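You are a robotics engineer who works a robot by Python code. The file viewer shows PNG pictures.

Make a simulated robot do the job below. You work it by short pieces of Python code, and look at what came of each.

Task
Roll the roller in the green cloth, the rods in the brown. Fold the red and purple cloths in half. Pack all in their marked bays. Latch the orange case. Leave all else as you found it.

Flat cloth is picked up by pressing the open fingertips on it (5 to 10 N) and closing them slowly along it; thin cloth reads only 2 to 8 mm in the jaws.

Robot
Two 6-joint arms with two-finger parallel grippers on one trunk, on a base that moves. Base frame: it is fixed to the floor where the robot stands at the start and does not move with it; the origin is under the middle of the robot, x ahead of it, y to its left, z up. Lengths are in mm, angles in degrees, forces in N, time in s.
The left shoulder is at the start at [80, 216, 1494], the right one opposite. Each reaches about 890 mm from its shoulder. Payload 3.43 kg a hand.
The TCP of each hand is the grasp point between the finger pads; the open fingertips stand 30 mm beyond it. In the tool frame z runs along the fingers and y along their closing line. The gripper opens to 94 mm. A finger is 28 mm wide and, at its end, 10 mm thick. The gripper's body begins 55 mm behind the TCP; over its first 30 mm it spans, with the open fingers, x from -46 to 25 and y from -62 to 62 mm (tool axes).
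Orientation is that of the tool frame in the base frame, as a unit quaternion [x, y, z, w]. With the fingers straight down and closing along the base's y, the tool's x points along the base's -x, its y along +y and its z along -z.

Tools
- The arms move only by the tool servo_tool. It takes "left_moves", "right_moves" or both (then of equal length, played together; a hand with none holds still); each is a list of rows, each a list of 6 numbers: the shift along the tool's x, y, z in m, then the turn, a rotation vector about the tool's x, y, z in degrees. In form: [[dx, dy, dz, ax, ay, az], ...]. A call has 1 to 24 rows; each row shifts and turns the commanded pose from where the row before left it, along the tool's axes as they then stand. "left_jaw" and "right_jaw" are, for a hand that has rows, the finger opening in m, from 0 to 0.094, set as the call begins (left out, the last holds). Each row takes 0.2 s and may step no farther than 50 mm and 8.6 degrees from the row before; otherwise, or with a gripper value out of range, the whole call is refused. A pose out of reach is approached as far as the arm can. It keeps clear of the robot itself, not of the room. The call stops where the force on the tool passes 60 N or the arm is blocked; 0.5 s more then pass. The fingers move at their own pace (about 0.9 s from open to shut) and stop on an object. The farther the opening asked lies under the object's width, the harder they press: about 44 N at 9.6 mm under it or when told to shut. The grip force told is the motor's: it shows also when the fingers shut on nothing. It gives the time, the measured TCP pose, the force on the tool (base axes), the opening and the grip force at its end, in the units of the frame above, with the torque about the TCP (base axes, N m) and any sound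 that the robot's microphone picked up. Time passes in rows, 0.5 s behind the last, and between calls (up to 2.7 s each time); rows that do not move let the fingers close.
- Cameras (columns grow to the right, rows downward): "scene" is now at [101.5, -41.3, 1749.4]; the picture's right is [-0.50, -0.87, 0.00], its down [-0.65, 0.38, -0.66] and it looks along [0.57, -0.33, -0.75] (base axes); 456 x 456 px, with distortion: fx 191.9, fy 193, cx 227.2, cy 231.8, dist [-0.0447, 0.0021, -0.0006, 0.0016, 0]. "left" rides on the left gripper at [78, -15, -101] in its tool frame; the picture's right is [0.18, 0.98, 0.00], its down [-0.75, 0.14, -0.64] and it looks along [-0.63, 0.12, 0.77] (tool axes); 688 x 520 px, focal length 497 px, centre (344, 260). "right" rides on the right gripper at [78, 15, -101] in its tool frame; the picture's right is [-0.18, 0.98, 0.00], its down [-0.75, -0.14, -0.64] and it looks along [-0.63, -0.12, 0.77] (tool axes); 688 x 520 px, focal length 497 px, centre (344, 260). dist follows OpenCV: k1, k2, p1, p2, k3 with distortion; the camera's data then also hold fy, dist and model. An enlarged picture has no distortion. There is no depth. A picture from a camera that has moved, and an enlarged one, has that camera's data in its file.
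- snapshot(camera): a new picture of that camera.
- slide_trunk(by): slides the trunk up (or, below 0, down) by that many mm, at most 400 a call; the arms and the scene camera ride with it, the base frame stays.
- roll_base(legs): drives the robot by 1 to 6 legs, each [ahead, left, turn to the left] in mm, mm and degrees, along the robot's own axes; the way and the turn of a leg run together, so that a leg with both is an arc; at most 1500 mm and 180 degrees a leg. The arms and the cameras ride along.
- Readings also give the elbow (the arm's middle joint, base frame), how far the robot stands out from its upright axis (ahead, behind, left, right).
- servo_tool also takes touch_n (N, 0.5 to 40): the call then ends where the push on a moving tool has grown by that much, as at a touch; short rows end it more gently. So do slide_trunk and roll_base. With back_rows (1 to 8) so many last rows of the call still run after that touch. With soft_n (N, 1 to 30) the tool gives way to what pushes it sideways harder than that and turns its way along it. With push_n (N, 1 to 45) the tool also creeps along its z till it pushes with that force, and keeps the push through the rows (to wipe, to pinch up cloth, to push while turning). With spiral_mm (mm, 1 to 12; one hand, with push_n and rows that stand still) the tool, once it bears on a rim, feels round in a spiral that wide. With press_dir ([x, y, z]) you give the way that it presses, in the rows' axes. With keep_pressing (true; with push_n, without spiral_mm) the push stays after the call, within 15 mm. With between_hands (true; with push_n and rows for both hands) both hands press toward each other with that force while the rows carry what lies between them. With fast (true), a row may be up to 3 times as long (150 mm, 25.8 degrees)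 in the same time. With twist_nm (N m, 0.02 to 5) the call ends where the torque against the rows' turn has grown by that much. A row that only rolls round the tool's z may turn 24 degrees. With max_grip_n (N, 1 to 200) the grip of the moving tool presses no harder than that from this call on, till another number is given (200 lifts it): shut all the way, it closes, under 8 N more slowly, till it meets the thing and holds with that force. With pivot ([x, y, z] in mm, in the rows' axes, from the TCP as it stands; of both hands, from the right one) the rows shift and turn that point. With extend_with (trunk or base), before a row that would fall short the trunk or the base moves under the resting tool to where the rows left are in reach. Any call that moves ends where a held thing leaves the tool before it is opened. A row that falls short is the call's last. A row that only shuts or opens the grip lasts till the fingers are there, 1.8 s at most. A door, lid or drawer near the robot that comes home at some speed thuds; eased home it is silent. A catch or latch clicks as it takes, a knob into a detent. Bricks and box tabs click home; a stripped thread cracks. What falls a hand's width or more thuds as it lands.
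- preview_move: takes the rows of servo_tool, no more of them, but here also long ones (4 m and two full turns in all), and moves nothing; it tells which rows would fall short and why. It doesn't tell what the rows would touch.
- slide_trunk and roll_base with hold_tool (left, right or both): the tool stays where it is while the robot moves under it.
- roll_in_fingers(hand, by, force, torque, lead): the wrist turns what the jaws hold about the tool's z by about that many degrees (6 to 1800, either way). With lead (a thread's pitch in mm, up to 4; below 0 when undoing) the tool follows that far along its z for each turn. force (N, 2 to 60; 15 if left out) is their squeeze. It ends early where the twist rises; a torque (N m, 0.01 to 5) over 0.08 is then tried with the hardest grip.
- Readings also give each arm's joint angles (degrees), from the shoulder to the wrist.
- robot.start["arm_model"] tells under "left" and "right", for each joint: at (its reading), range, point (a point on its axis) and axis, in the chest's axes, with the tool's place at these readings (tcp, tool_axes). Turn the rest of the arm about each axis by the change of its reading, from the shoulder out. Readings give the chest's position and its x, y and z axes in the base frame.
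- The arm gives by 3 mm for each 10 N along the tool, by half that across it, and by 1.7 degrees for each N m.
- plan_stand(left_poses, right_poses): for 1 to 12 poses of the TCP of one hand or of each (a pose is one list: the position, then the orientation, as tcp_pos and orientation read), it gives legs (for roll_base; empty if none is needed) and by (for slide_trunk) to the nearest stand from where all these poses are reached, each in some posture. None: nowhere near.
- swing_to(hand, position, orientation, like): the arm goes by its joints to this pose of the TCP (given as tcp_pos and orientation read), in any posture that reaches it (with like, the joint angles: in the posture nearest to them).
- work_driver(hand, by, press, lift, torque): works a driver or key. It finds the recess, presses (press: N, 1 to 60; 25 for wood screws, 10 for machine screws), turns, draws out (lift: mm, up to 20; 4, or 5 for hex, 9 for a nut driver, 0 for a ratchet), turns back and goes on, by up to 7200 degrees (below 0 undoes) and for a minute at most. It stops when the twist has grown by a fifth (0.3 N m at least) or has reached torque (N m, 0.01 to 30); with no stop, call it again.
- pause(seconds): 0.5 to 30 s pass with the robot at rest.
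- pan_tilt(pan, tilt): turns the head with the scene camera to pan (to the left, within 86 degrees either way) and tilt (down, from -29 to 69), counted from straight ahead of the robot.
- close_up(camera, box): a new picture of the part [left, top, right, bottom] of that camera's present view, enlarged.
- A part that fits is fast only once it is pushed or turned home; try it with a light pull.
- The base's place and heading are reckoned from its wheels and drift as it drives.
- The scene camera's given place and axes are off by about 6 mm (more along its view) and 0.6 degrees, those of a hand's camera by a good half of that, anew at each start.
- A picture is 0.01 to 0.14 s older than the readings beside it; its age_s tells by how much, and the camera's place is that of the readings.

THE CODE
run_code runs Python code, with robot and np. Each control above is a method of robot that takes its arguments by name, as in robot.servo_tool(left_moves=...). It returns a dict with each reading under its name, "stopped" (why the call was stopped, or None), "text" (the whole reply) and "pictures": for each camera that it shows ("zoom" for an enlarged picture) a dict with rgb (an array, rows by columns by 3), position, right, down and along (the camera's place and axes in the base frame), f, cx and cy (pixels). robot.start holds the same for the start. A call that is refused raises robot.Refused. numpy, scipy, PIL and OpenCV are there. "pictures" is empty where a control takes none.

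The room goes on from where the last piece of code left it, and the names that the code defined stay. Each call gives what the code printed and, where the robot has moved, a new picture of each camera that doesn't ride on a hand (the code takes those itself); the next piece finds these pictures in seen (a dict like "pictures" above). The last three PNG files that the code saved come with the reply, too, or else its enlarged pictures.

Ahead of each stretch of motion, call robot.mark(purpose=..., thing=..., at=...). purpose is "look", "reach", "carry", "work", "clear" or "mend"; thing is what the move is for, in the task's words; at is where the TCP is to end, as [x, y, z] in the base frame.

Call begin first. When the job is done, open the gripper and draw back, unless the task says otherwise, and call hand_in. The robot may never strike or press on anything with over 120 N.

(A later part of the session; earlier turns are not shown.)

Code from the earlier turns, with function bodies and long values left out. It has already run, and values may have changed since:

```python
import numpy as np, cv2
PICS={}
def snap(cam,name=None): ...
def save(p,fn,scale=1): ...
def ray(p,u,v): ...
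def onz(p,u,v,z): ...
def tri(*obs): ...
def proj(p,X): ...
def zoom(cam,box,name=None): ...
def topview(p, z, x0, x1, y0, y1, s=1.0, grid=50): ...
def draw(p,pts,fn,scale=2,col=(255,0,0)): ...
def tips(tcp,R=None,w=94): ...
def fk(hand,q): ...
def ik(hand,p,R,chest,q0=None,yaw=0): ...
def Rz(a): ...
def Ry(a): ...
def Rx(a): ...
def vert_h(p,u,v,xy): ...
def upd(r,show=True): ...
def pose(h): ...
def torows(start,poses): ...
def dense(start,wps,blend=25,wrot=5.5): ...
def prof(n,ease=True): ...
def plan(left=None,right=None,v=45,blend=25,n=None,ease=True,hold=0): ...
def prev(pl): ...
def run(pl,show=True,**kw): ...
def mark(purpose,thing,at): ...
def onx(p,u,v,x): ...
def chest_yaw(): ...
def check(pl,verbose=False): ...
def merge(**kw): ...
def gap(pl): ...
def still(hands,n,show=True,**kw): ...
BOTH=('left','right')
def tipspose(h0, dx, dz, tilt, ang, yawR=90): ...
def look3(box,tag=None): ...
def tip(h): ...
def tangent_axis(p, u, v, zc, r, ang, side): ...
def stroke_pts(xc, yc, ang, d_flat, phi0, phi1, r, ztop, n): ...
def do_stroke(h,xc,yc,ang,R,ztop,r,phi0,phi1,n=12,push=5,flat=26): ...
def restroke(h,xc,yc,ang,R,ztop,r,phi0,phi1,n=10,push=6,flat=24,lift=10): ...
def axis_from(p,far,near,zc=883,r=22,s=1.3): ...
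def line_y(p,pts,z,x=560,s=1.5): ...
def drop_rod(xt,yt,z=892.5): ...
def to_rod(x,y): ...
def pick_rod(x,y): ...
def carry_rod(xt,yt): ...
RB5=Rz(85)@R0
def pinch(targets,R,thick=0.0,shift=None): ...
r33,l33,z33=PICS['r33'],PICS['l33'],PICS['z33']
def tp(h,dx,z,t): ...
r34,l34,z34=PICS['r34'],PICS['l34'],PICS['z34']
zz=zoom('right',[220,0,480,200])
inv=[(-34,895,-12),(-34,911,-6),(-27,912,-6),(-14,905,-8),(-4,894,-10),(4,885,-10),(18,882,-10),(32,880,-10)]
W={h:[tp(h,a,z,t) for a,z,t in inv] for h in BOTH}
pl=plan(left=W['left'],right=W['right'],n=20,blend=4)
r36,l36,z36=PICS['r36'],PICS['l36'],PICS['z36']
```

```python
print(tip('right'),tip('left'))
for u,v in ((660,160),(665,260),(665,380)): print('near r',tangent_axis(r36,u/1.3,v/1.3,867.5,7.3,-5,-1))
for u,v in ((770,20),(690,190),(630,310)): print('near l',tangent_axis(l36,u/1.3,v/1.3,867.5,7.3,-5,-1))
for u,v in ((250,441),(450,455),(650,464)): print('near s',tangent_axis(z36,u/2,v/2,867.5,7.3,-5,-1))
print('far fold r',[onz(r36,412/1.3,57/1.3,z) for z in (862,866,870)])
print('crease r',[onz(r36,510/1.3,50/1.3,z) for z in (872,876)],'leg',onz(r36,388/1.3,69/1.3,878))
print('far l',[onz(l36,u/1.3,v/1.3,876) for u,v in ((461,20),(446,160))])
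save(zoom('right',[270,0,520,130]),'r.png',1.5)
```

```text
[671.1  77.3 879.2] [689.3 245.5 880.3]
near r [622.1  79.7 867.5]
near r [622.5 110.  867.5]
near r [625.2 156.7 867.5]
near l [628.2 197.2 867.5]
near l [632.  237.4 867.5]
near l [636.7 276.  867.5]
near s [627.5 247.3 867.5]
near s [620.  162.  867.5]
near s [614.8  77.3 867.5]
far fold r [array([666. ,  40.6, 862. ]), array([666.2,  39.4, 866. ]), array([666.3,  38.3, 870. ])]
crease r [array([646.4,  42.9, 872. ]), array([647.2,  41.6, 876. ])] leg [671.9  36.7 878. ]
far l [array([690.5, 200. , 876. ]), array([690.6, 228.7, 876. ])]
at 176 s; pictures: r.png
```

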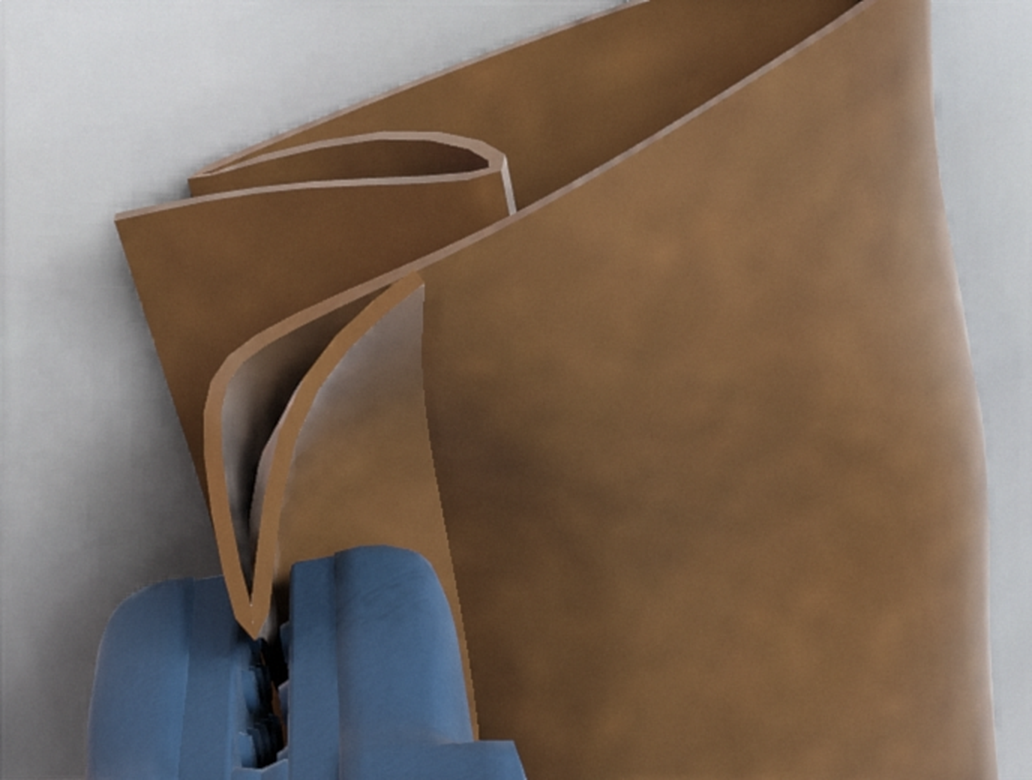

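```python
def tq(h,x,z,t): return tp(h,x-639.2,z,t)
inv=[(665,892,-8),(652,911,-5),(632,923.5,-2),(617,927,0)]
W={h:[tq(h,a,z,t) for a,z,t in inv] for h in BOTH}
pl=plan(left=W['left'],right=W['right'],n=10,blend=4); check(pl)
mark('mend','brown cloth',pl['right'][-1][0])
run(pl)
look3([160,205,240,285],'37')
r37,l37,z37=PICS['r37'],PICS['l37'],PICS['z37']
```

```text
left rows 10 ik worst 0.0 elbow min z 1108 end q [   1.   15.    0.   92.   -0. -106.   85.]
right rows 10 ik worst 0.0 elbow min z 1136 end q [ -32.   25.    0.   76.    0. -101.  -53.]
t 178.0 stopped None
  left [635.2, 250.6, 957.4] F [2.1, 1.4, -1.2] w 1.4 g 26.4 q [0.8, 14.9, 0.0, 91.6, -0.2, -106.5, 84.7]
  right [617.0, 82.9, 956.9] F [1.5, 1.7, 0.2] w 2.0 g 27.6 q [-32.3, 25.1, 0.0, 76.2, 0.0, -101.3, -53.2]
  > left joints allow a turn about the tool's z of: [250.0, -80.0]
  > right joints allow a turn about the tool's z of: [220.0, -110.0]
  base [106.7, 33.5, -0.7] chest [109.3, 33.7, 1448.7]
at 178 s; pictures: scene, r.png, l.png, z.png
```

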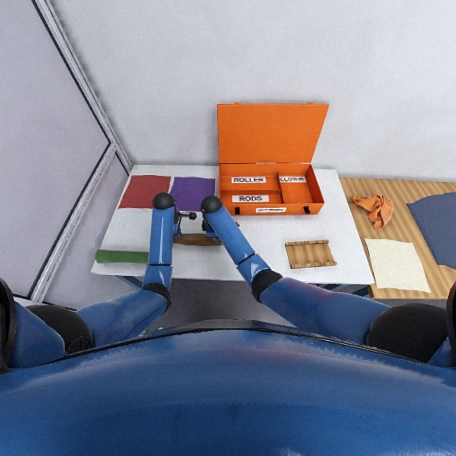

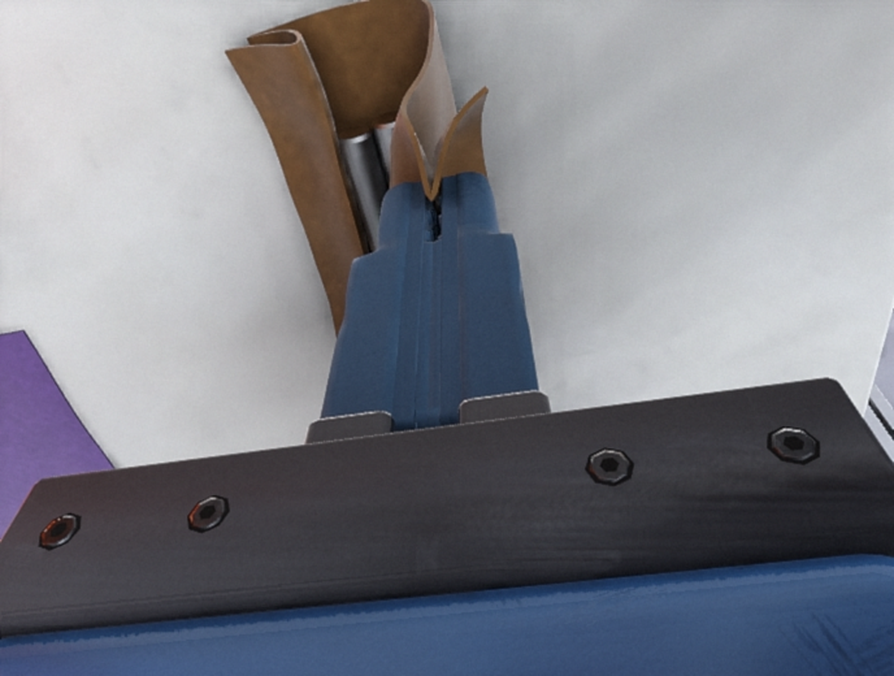

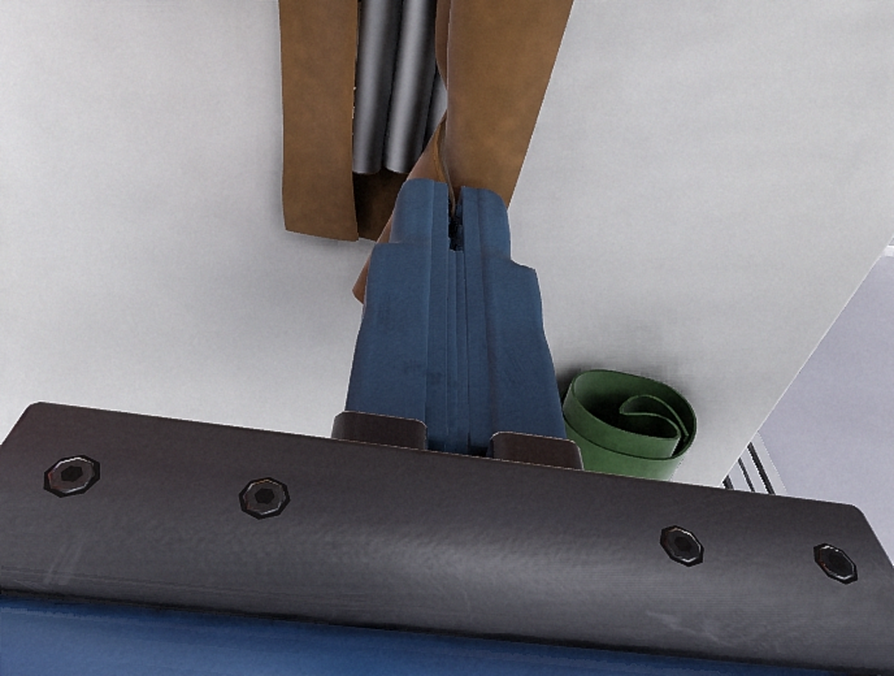

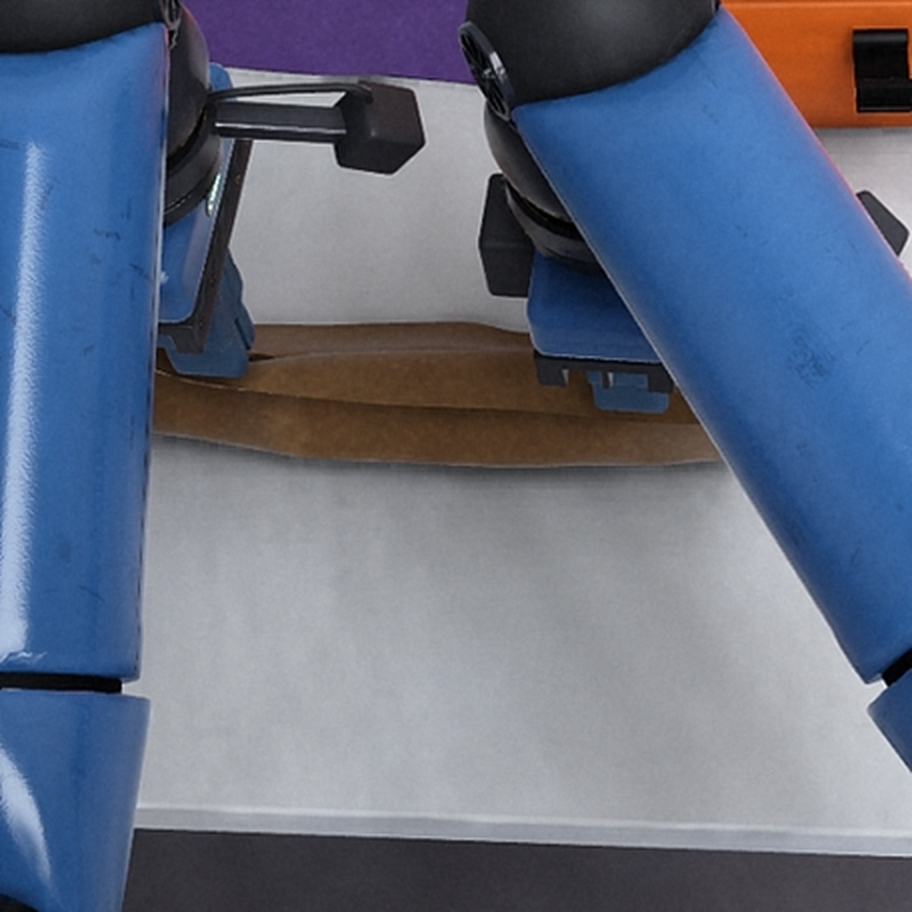

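```python
for u,v in ((368,168),(402,168),(435,150)): print('l rod',onz(l37,u/1.3,v/1.3,867.5))
for u,v in ((357,140),(390,128)): print('r rod',onz(r37,u/1.3,v/1.3,867.5))
print('l crease',onz(l37,353/1.3,150/1.3,872),'leg',onz(l37,283/1.3,150/1.3,872))
print('r crease',onz(r37,335/1.3,140/1.3,872),'leg',onz(r37,275/1.3,150/1.3,872),'fold',onz(r37,248/1.3,42/1.3,862))
save(zoom('right',[160,0,400,200]),'r.png',1.4); save(zoom('left',[200,0,440,240]),'l.png',1.4)
```

```text
l rod [658.7 263.7 867.5]
l rod [648.  262.7 867.5]
l rod [638.2 255.8 867.5]
r rod [644.1  75.4 867.5]
r rod [633.1  74.6 867.5]
l crease [662.9 256.1 872. ] leg [683.9 258.1 872. ]
r crease [649.2  72.  872. ] leg [667.9  70.  872. ] fold [665.   41.6 862. ]
at 178 s; pictures: r.png, l.png
```

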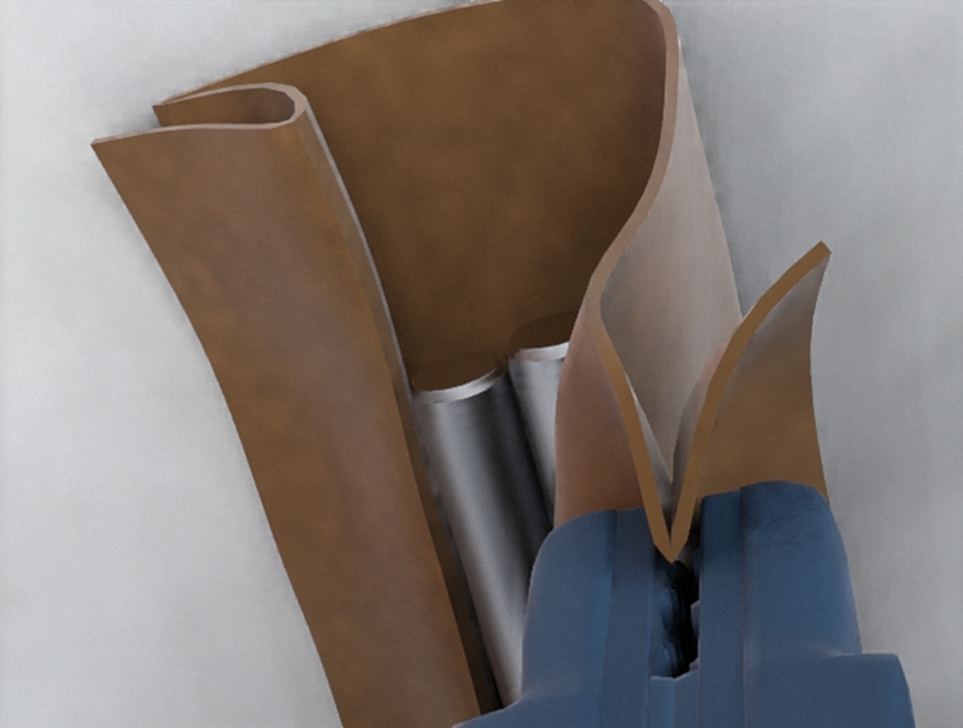

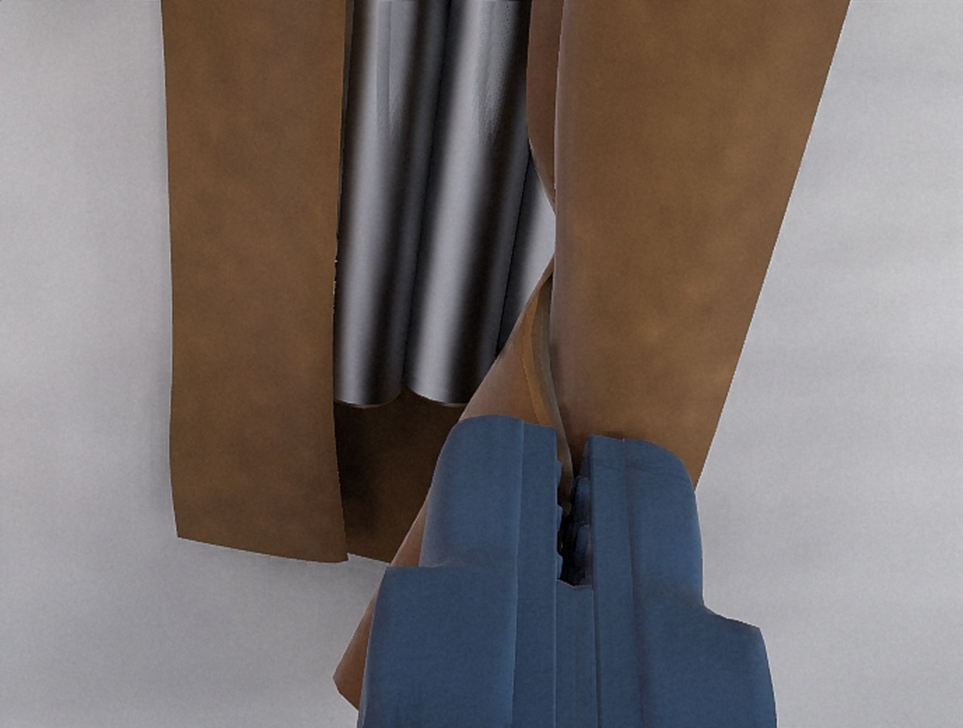

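```python
inv=[(598,925,0),(581,918,0),(558,895,0),(549,872,0),(548,864,0)]
W={h:[tq(h,a,z,t) for a,z,t in inv] for h in BOTH}
pl=plan(left=W['left'],right=W['right'],n=10,blend=4); check(pl)
mark('mend','brown cloth',pl['right'][-1][0])
run(pl,show=False)
still(BOTH,1,left_jaw=0.016,right_jaw=0.016,show=False)
W={h:[tq(h,548,895,0),tq(h,600,903,0),tq(h,664,897,0)] for h in BOTH}
pl=plan(left=W['left'],right=W['right'],v=35,blend=10); check(pl)
run(pl)
look3([160,205,240,285],'38')
r38,l38,z38=PICS['r38'],PICS['l38'],PICS['z38']
```

```text
left rows 10 ik worst 0.0 elbow min z 1089 end q [  2.   3.   0.  95.  -0. -98.  84.]
right rows 10 ik worst 0.0 elbow min z 1110 end q [-37.  15.   0.  79.   0. -95. -48.]
left rows 6 ik worst 0.0 elbow min z 1089 end q [  0.  22.   0.  75.  -0. -98.  85.]
right rows 6 ik worst 0.0 elbow min z 1109 end q [-29.  32.   0.  59.   0. -91. -56.]
t 182.9 stopped None
  left [682.6, 246.3, 927.2] F [-0.2, 1.7, 0.4] w 15.5 g 0.1 q [0.3, 22.4, 0.0, 75.1, -0.1, -97.8, 85.2]
  right [664.6, 78.4, 927.2] F [-0.3, 1.0, 2.0] w 16.0 g 0.0 q [-29.2, 32.6, 0.0, 58.6, 0.1, -91.2, -56.3]
  > left joints allow a turn about the tool's z of: [250.0, -80.0]
  > right joints allow a turn about the tool's z of: [220.0, -110.0]
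  base [106.7, 33.5, -0.7] chest [109.6, 33.8, 1448.7]
at 183 s; pictures: scene, r.png, l.png, z.png
```

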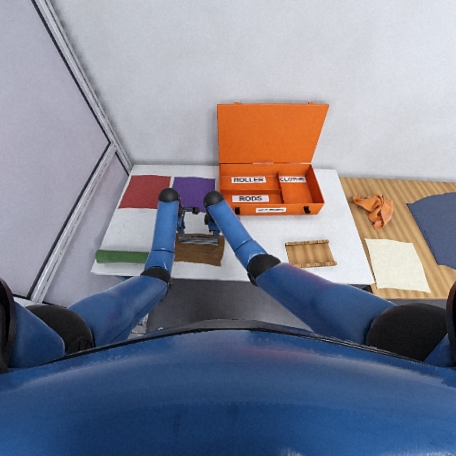

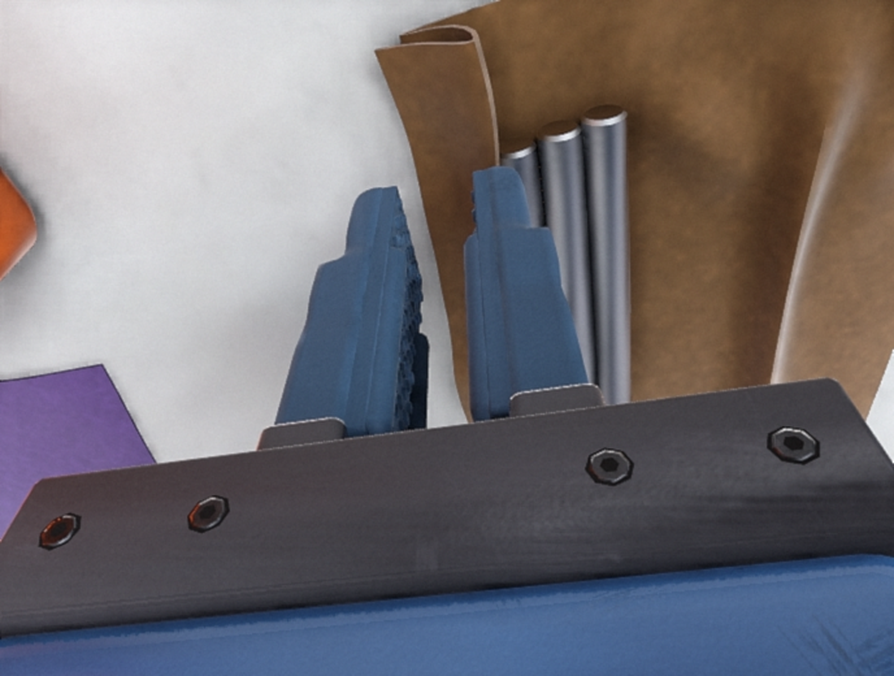

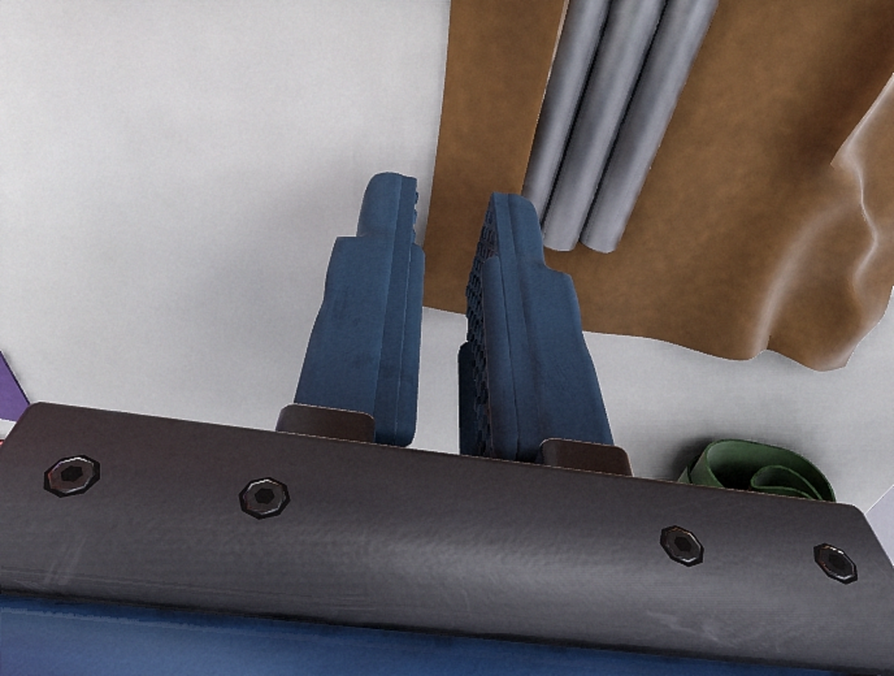

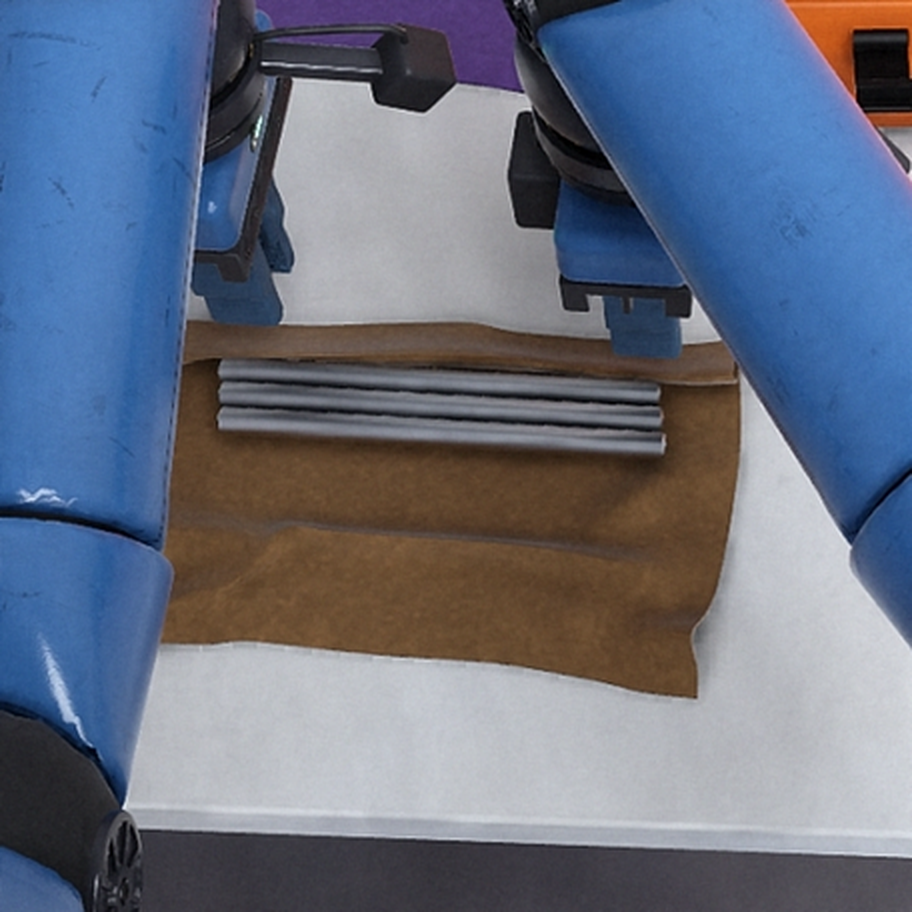

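```python
print('r',onz(r38,560/1.3,133/1.3,867.5),onz(r38,603/1.3,118/1.3,867.5),'crease',onz(r38,496/1.3,140/1.3,871),'leg',onz(r38,408/1.3,150/1.3,871))
print('l',onz(l38,557/1.3,243/1.3,867.5),onz(l38,598/1.3,243/1.3,867.5),'crease',onz(l38,527/1.3,170/1.3,871),'leg',onz(l38,434/1.3,170/1.3,871))
def tq2(h,x,z,t=0):
    # x is the right hand's tip x; the left stands 15 mm farther and 168 to the left
    b=np.array([640,82,0.]) if h=='right' else np.array([655,250,0.])
    return tipspose([b[0],b[1],z],x-640,0,t,-5)
pts_=[(671.5,880),(671.5,865.2),(682,864.5),(694,863.4),(712,862.6),(715,864),(714,874),(694,876)]
W={h:[tq2(h,a,z) for a,z in pts_] for h in BOTH}
pl=plan(left=W['left'],right=W['right'],n=17,blend=3); check(pl); prev(pl)
```

```text
r [633.   72.5 867.5] [621.9  71.6 867.5] crease [649.1  68.3 871. ] leg [671.4  64.8 871. ]
l [648.8 262.8 867.5] [637.  261.7 867.5] crease [662.  239.7 871. ] leg [686.  241.9 871. ]
left rows 17 ik worst 0.0 elbow min z 1128 end q [  0.  27.   0.  63.  -0. -91.  85.]
right rows 17 ik worst 0.0 elbow min z 1165 end q [-28.  40.   0.  42.   0. -81. -58.]
every row is in reach
at 183 s; pictures: scene
```

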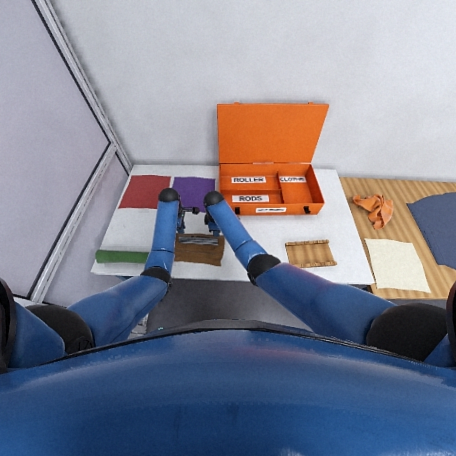

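```python
mark('mend','brown cloth',pl['right'][-1][0])
run(pl)
look3([160,205,240,285],'39')
r39,l39,z39=PICS['r39'],PICS['l39'],PICS['z39']
```

```text
t 186.7 stopped None
  left [708.8, 245.9, 906.1] F [2.3, 0.1, -1.0] w 15.5 g 0.0 q [0.5, 27.1, 0.0, 63.8, 0.4, -90.7, 85.0]
  right [693.6, 78.0, 905.7] F [2.3, 2.8, 0.0] w 16.0 g 0.1 q [-27.8, 40.1, 0.0, 41.2, 0.1, -81.4, -58.2]
  > left joints allow a turn about the tool's z of: [250.0, -80.0]
  > right joints allow a turn about the tool's z of: [230.0, -110.0]
  base [106.7, 33.5, -0.7] chest [109.3, 33.7, 1448.7]
at 187 s; pictures: scene, r.png, l.png, z.png
```

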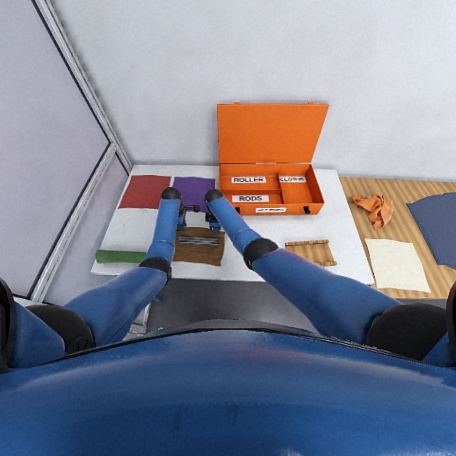

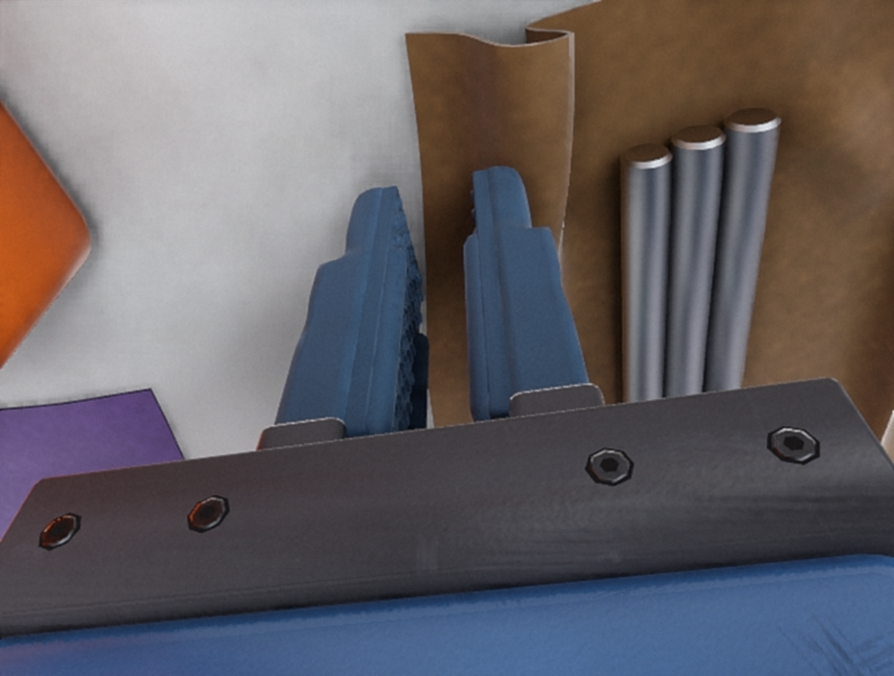

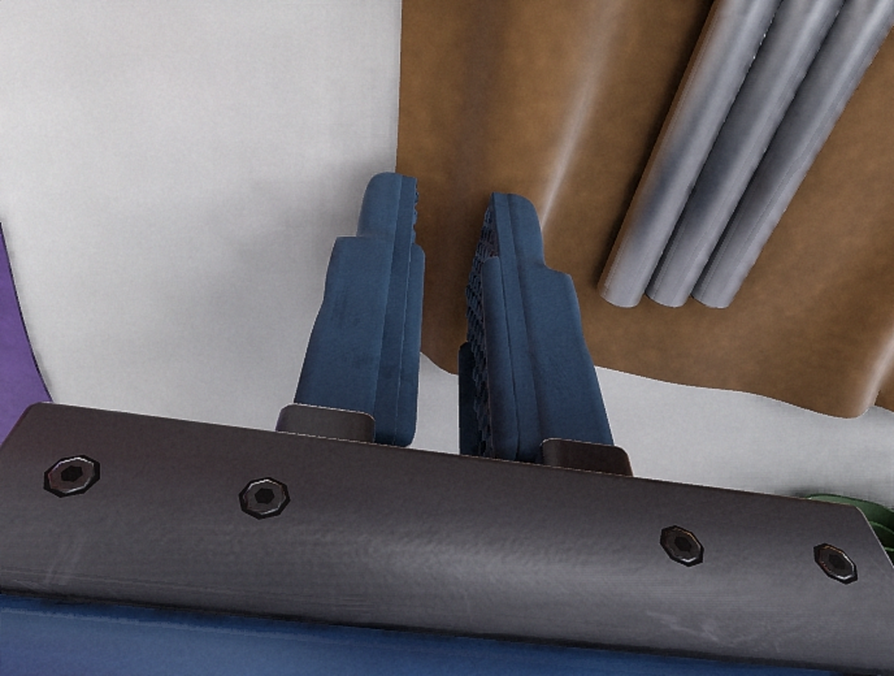

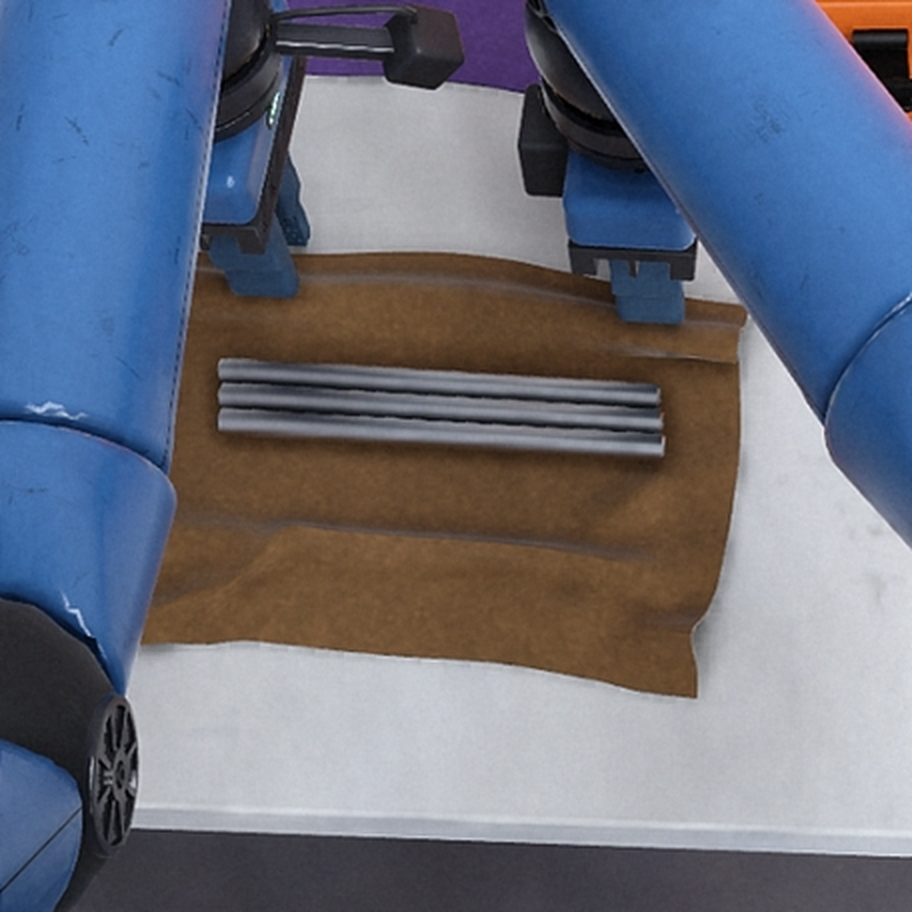

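```python
print('hem r',[onz(r39,u/1.3,v/1.3,862) for u,v in ((410,70),(420,170),(428,400))],'pleat',onz(r39,570/1.3,170/1.3,866))
print('hem l',[onz(l39,u/1.3,v/1.3,862) for u,v in ((401,20),(398,160))])
print('F r',onz(r39,647/1.3,155/1.3,867.5),'N r',onz(r39,753/1.3,121/1.3,867.5),'F l',onz(l39,621/1.3,296/1.3,867.5),'N l',onz(l39,714/1.3,298/1.3,867.5))
save(topview(z39,863,480,760,20,340,2.5,20),'t.png')
```

```text
hem r [array([692.5,  42. , 862. ]), array([697.1,  64.9, 862. ]), array([717.3, 140.6, 862. ])] pleat [662.6  72.3 866. ]
hem l [array([722.4, 203. , 862. ]), array([721.6, 233.8, 862. ])]
F r [645.3  72.6 867.5] N r [622.2  70.7 867.5] F l [660.5 263.7 867.5] N l [635.7 262.  867.5]
at 187 s; pictures: t.png
```

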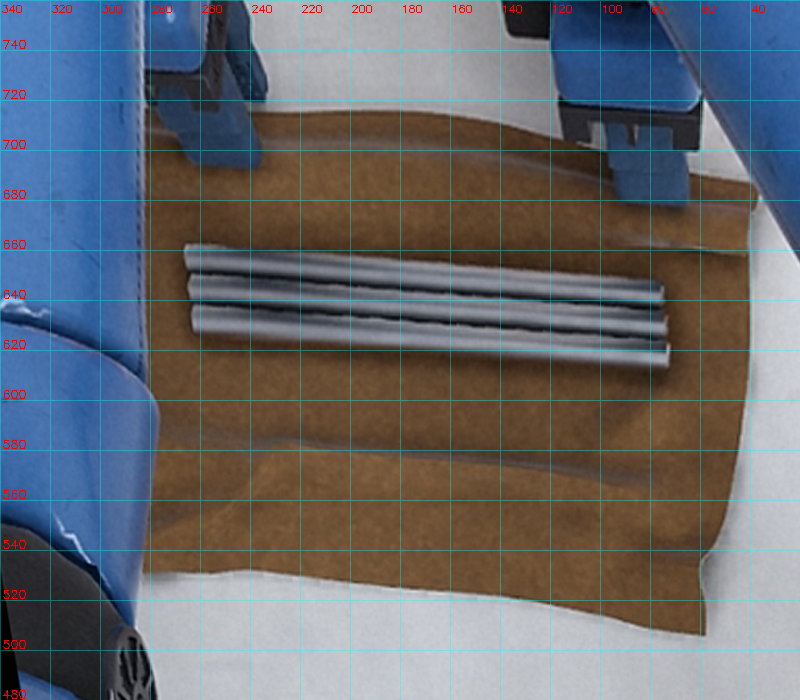

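```python
mark('mend','brown cloth',[682,84,892])
run(plan(right=[([682,84,905],RB5)],left=[([698,252,905],RB5)],n=2),right_jaw=0.032,left_jaw=0.037,show=False)
pinch({'right':(682,84),'left':(698,252)},RB5,shift=Rz(-5)@[-5,0,0])
r=snap('right','r40'); l=snap('left','l40')
save(r,'r.png',1.3); save(l,'l.png',1.3)
save(np.hstack([topview(r,867.5,580,740,20,320,2,20),topview(l,867.5,580,740,20,320,2,20)]),'t.png')
```

```text
pressed [('right', [681.1, 84.1, 891.6], [0.1, 0.2, 6.5]), ('left', [698.3, 252.3, 891.7], [-0.8, 1.3, 6.7])]
pinched [('right', [676.8, 84.9, 891.7], [0.8, 2.7, 7.1], 2.4, 23.8), ('left', [693.2, 252.0, 891.7], [4.1, 2.0, 7.1], 9.4, 25.2)] None
at 192 s; pictures: scene, r.png, l.png, t.png
```

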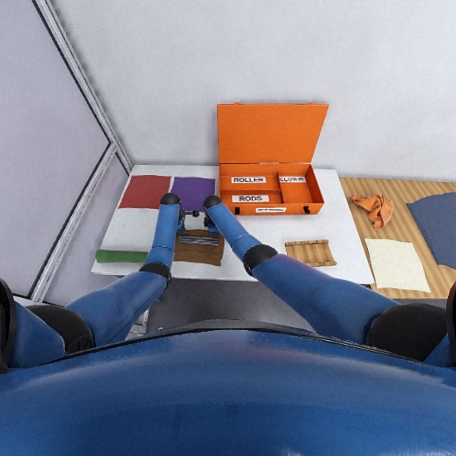

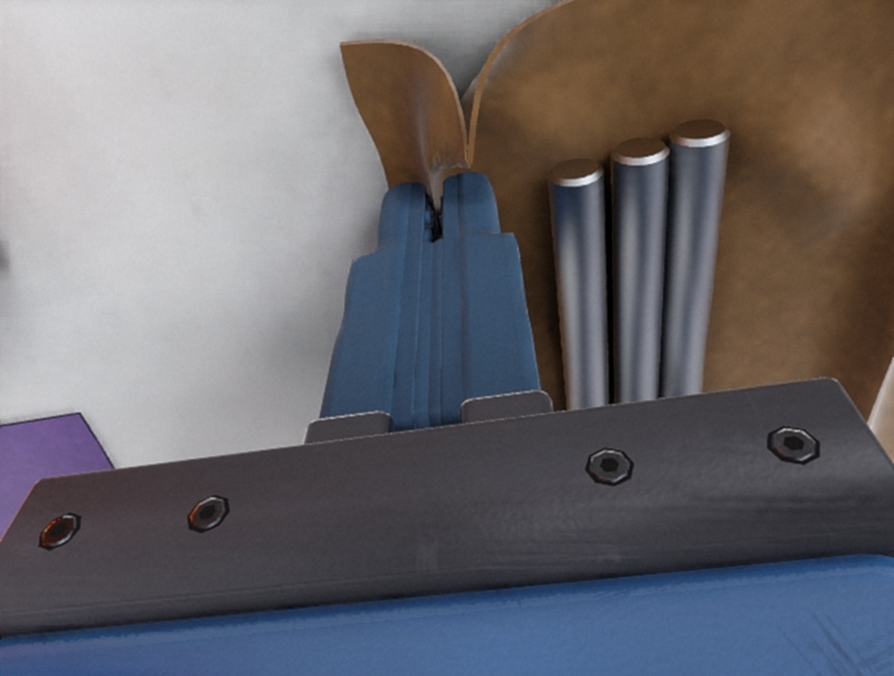

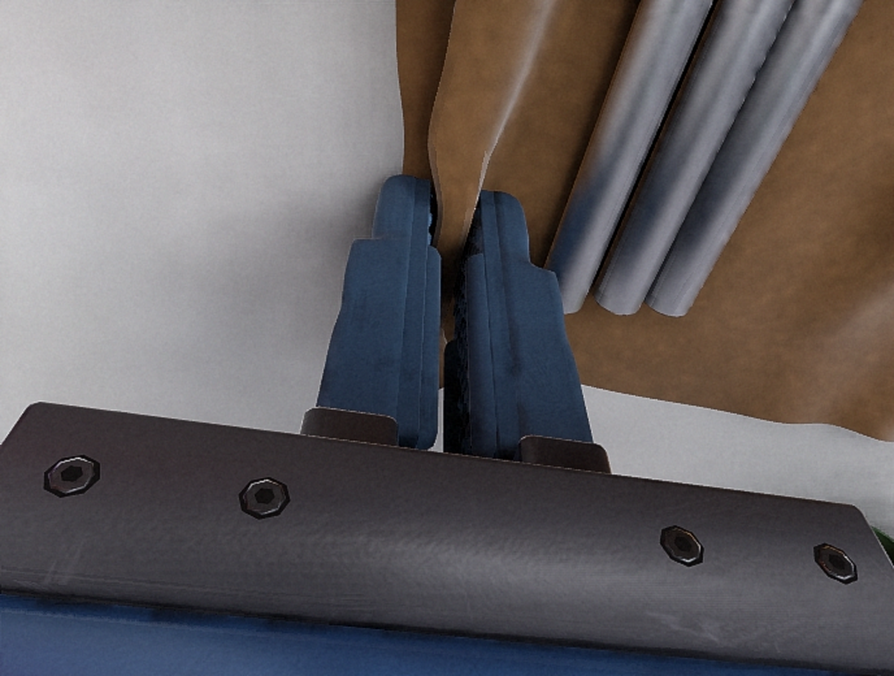

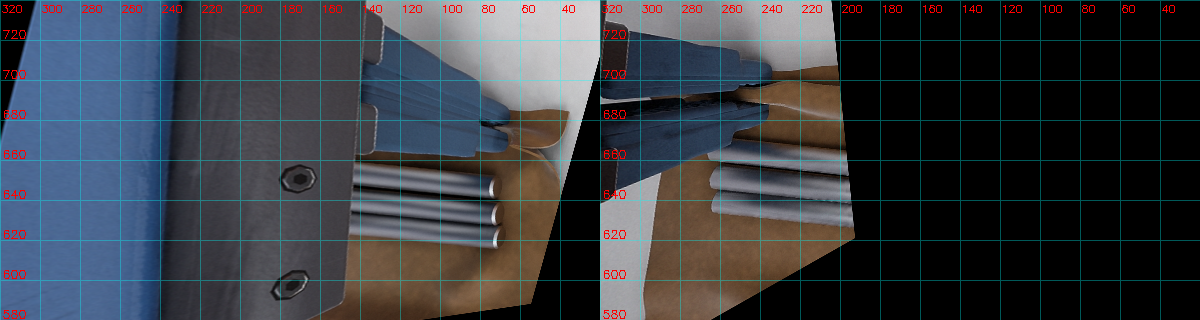

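```python
T0={h:tip(h) for h in BOTH}
arc=[(-2.5,10,3),(-10,19,11),(-20,23,21),(-30,24,31),(-38,23.5,38)]
W={h:[tipspose(T0[h],a,b,t,-5) for a,b,t in arc] for h in BOTH}
pl=plan(left=W['left'],right=W['right'],n=17,blend=6); check(pl); prev(pl)
mark('work','brown cloth',pl['right'][-1][0])
run(pl)
look3([160,210,240,290],'41')
r41,l41,z41=PICS['r41'],PICS['l41'],PICS['z41']
```

```text
left rows 17 ik worst 0.0 elbow min z 1085 end q [  4.  -5.   0.  99.   6. -57.  80.]
right rows 17 ik worst 0.0 elbow min z 1099 end q [-43.  10.   0.  81. -30. -67. -37.]
every row is in reach
t 195.5 stopped None
  left [637.3, 257.1, 905.5] F [1.3, 2.4, -1.2] w 9.4 g 24.8 q [4.0, -5.3, 0.0, 99.1, 6.0, -56.9, 80.0]
  right [620.6, 89.9, 906.0] F [0.1, 0.6, 2.2] w 2.3 g 26.9 q [-43.3, 10.4, 0.0, 80.8, -29.8, -66.9, -36.3]
  > left joints allow a turn about the tool's z of: [250.0, -90.0]
  > right joints allow a turn about the tool's z of: [200.0, -130.0]
  base [106.7, 33.5, -0.7] chest [109.3, 33.9, 1448.7]
at 198 s; pictures: scene, r.png, l.png, z.png
```

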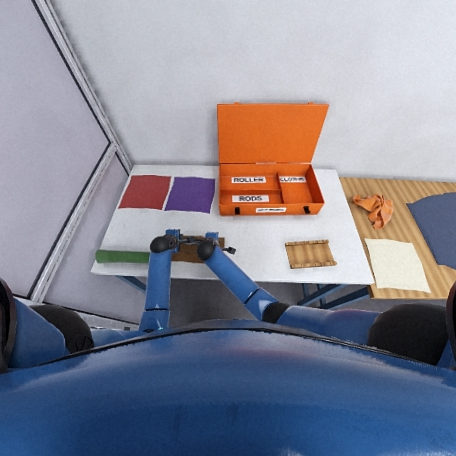

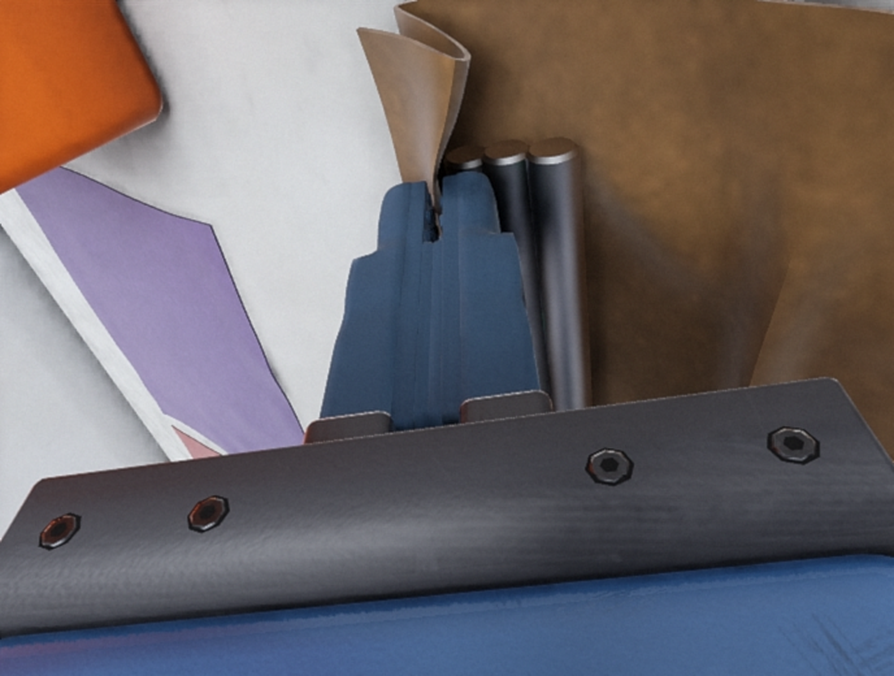

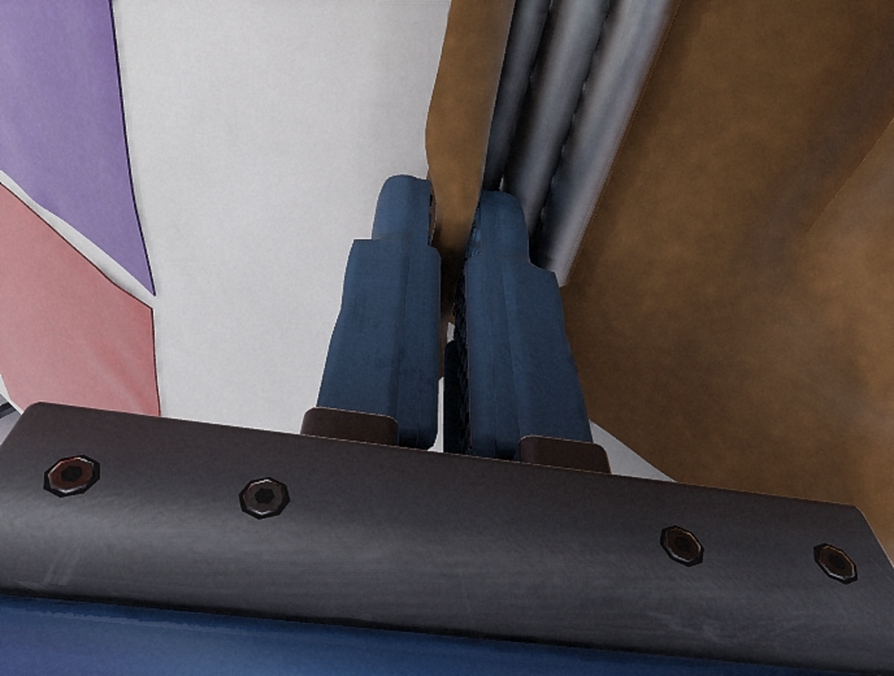

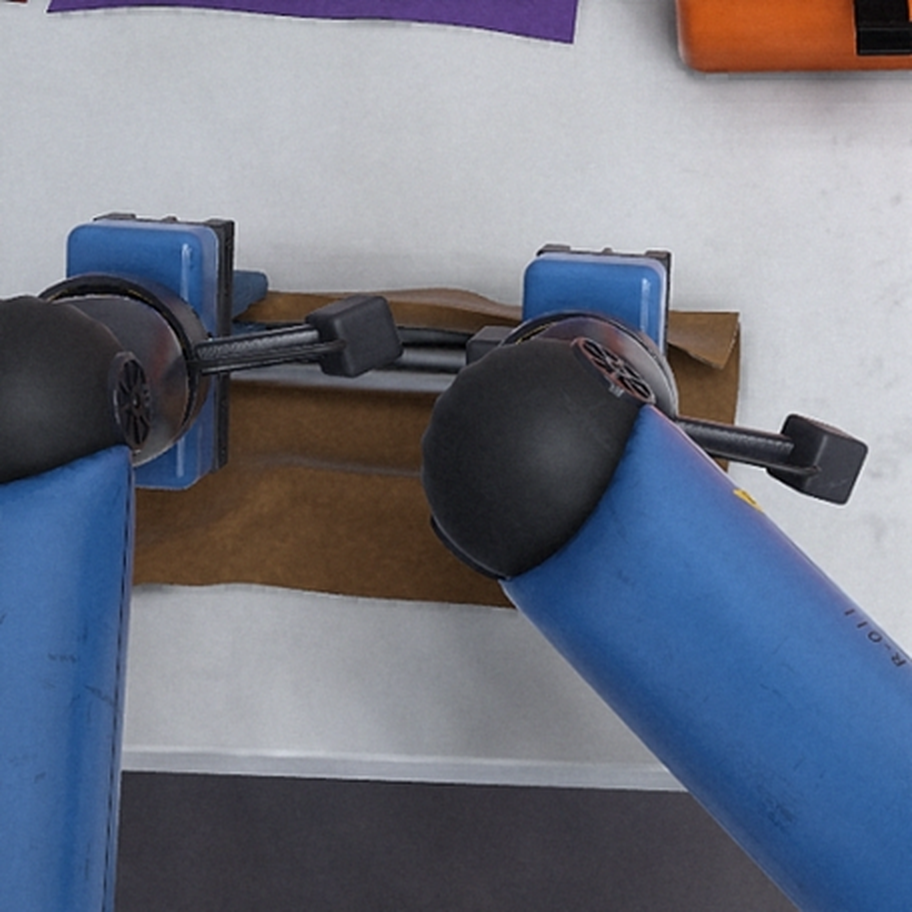

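```python
print(tip('right'),tip('left'))
print('r',[onz(r41,u/1.3,v/1.3,867.5) for u,v in ((465,155),(506,152),(553,150))])
print('l N',tangent_axis(l41,600/1.3,195/1.3,867.5,6,-5,-1))
print('r fold',[onz(r41,468/1.3,57/1.3,z) for z in (875,880,885)])
save(topview(z41,870,560,700,20,340,2.5,20),'t.png')
```

```text
[638.9  88.1 882.3] [655.4 255.6 881.6]
r [array([641. ,  73.2, 867.5]), array([628.8,  72. , 867.5]), array([616.4,  71.1, 867.5])]
l N [632.9 238.7 867.5]
r fold [array([627.1,  48.8, 875. ]), array([622.9,  47.3, 880. ]), array([618.7,  45.8, 885. ])]
at 198 s; pictures: t.png
```

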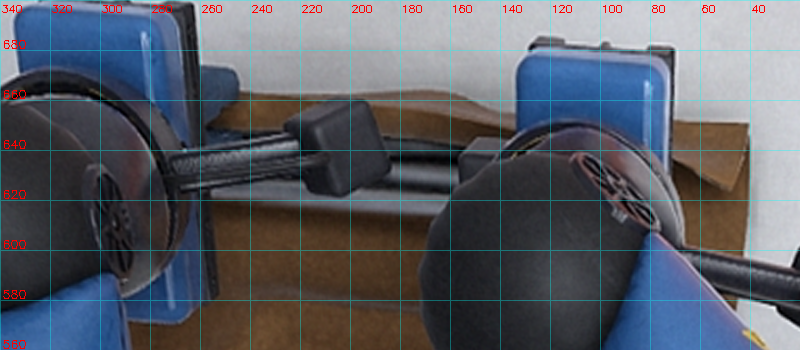

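```python
T0={h:tip(h) for h in BOTH}
W={h:[tipspose(T0[h],-6,0.5,40,-5)] for h in BOTH}
run(plan(left=W['left'],right=W['right'],n=4),show=False)
arc=[(-8,4,38),(-14,3,26),(-19,-0.5,12),(-22,-3.5,0),(-22,14,0)]
W={h:[tipspose(T0[h],a,b,t,-5) for a,b,t in arc] for h in BOTH}
pl=plan(left=W['left'],right=W['right'],n=13,blend=4); check(pl)
pl=merge(left=(pl['left'],1),right=(pl['right'],1))
run(pl,right_jaw=0.014,left_jaw=0.018)
look3([160,210,240,290],'42')
r42,l42,z42=PICS['r42'],PICS['l42'],PICS['z42']
```

```text
left rows 13 ik worst 0.0 elbow min z 1085 end q [   2.   14.    0.   87.   -0. -101.   84.]
right rows 13 ik worst 0.0 elbow min z 1097 end q [-33.  26.   0.  70.   0. -95. -53.]
t 202.7 stopped None
  left [632.6, 257.8, 925.4] F [0.4, 1.4, -1.8] w 18.2 g 0.1 q [1.9, 13.7, 0.0, 87.4, 0.1, -100.8, 84.0]
  right [616.2, 89.5, 926.9] F [1.3, 1.1, -0.7] w 14.3 g 0.0 q [-32.9, 25.3, 0.0, 70.5, 0.0, -95.5, -52.7]
  > left joints allow a turn about the tool's z of: [250.0, -80.0]
  > right joints allow a turn about the tool's z of: [220.0, -120.0]
  base [106.7, 33.5, -0.7] chest [108.7, 33.8, 1448.7]
at 203 s; pictures: scene, r.png, l.png, z.png
```

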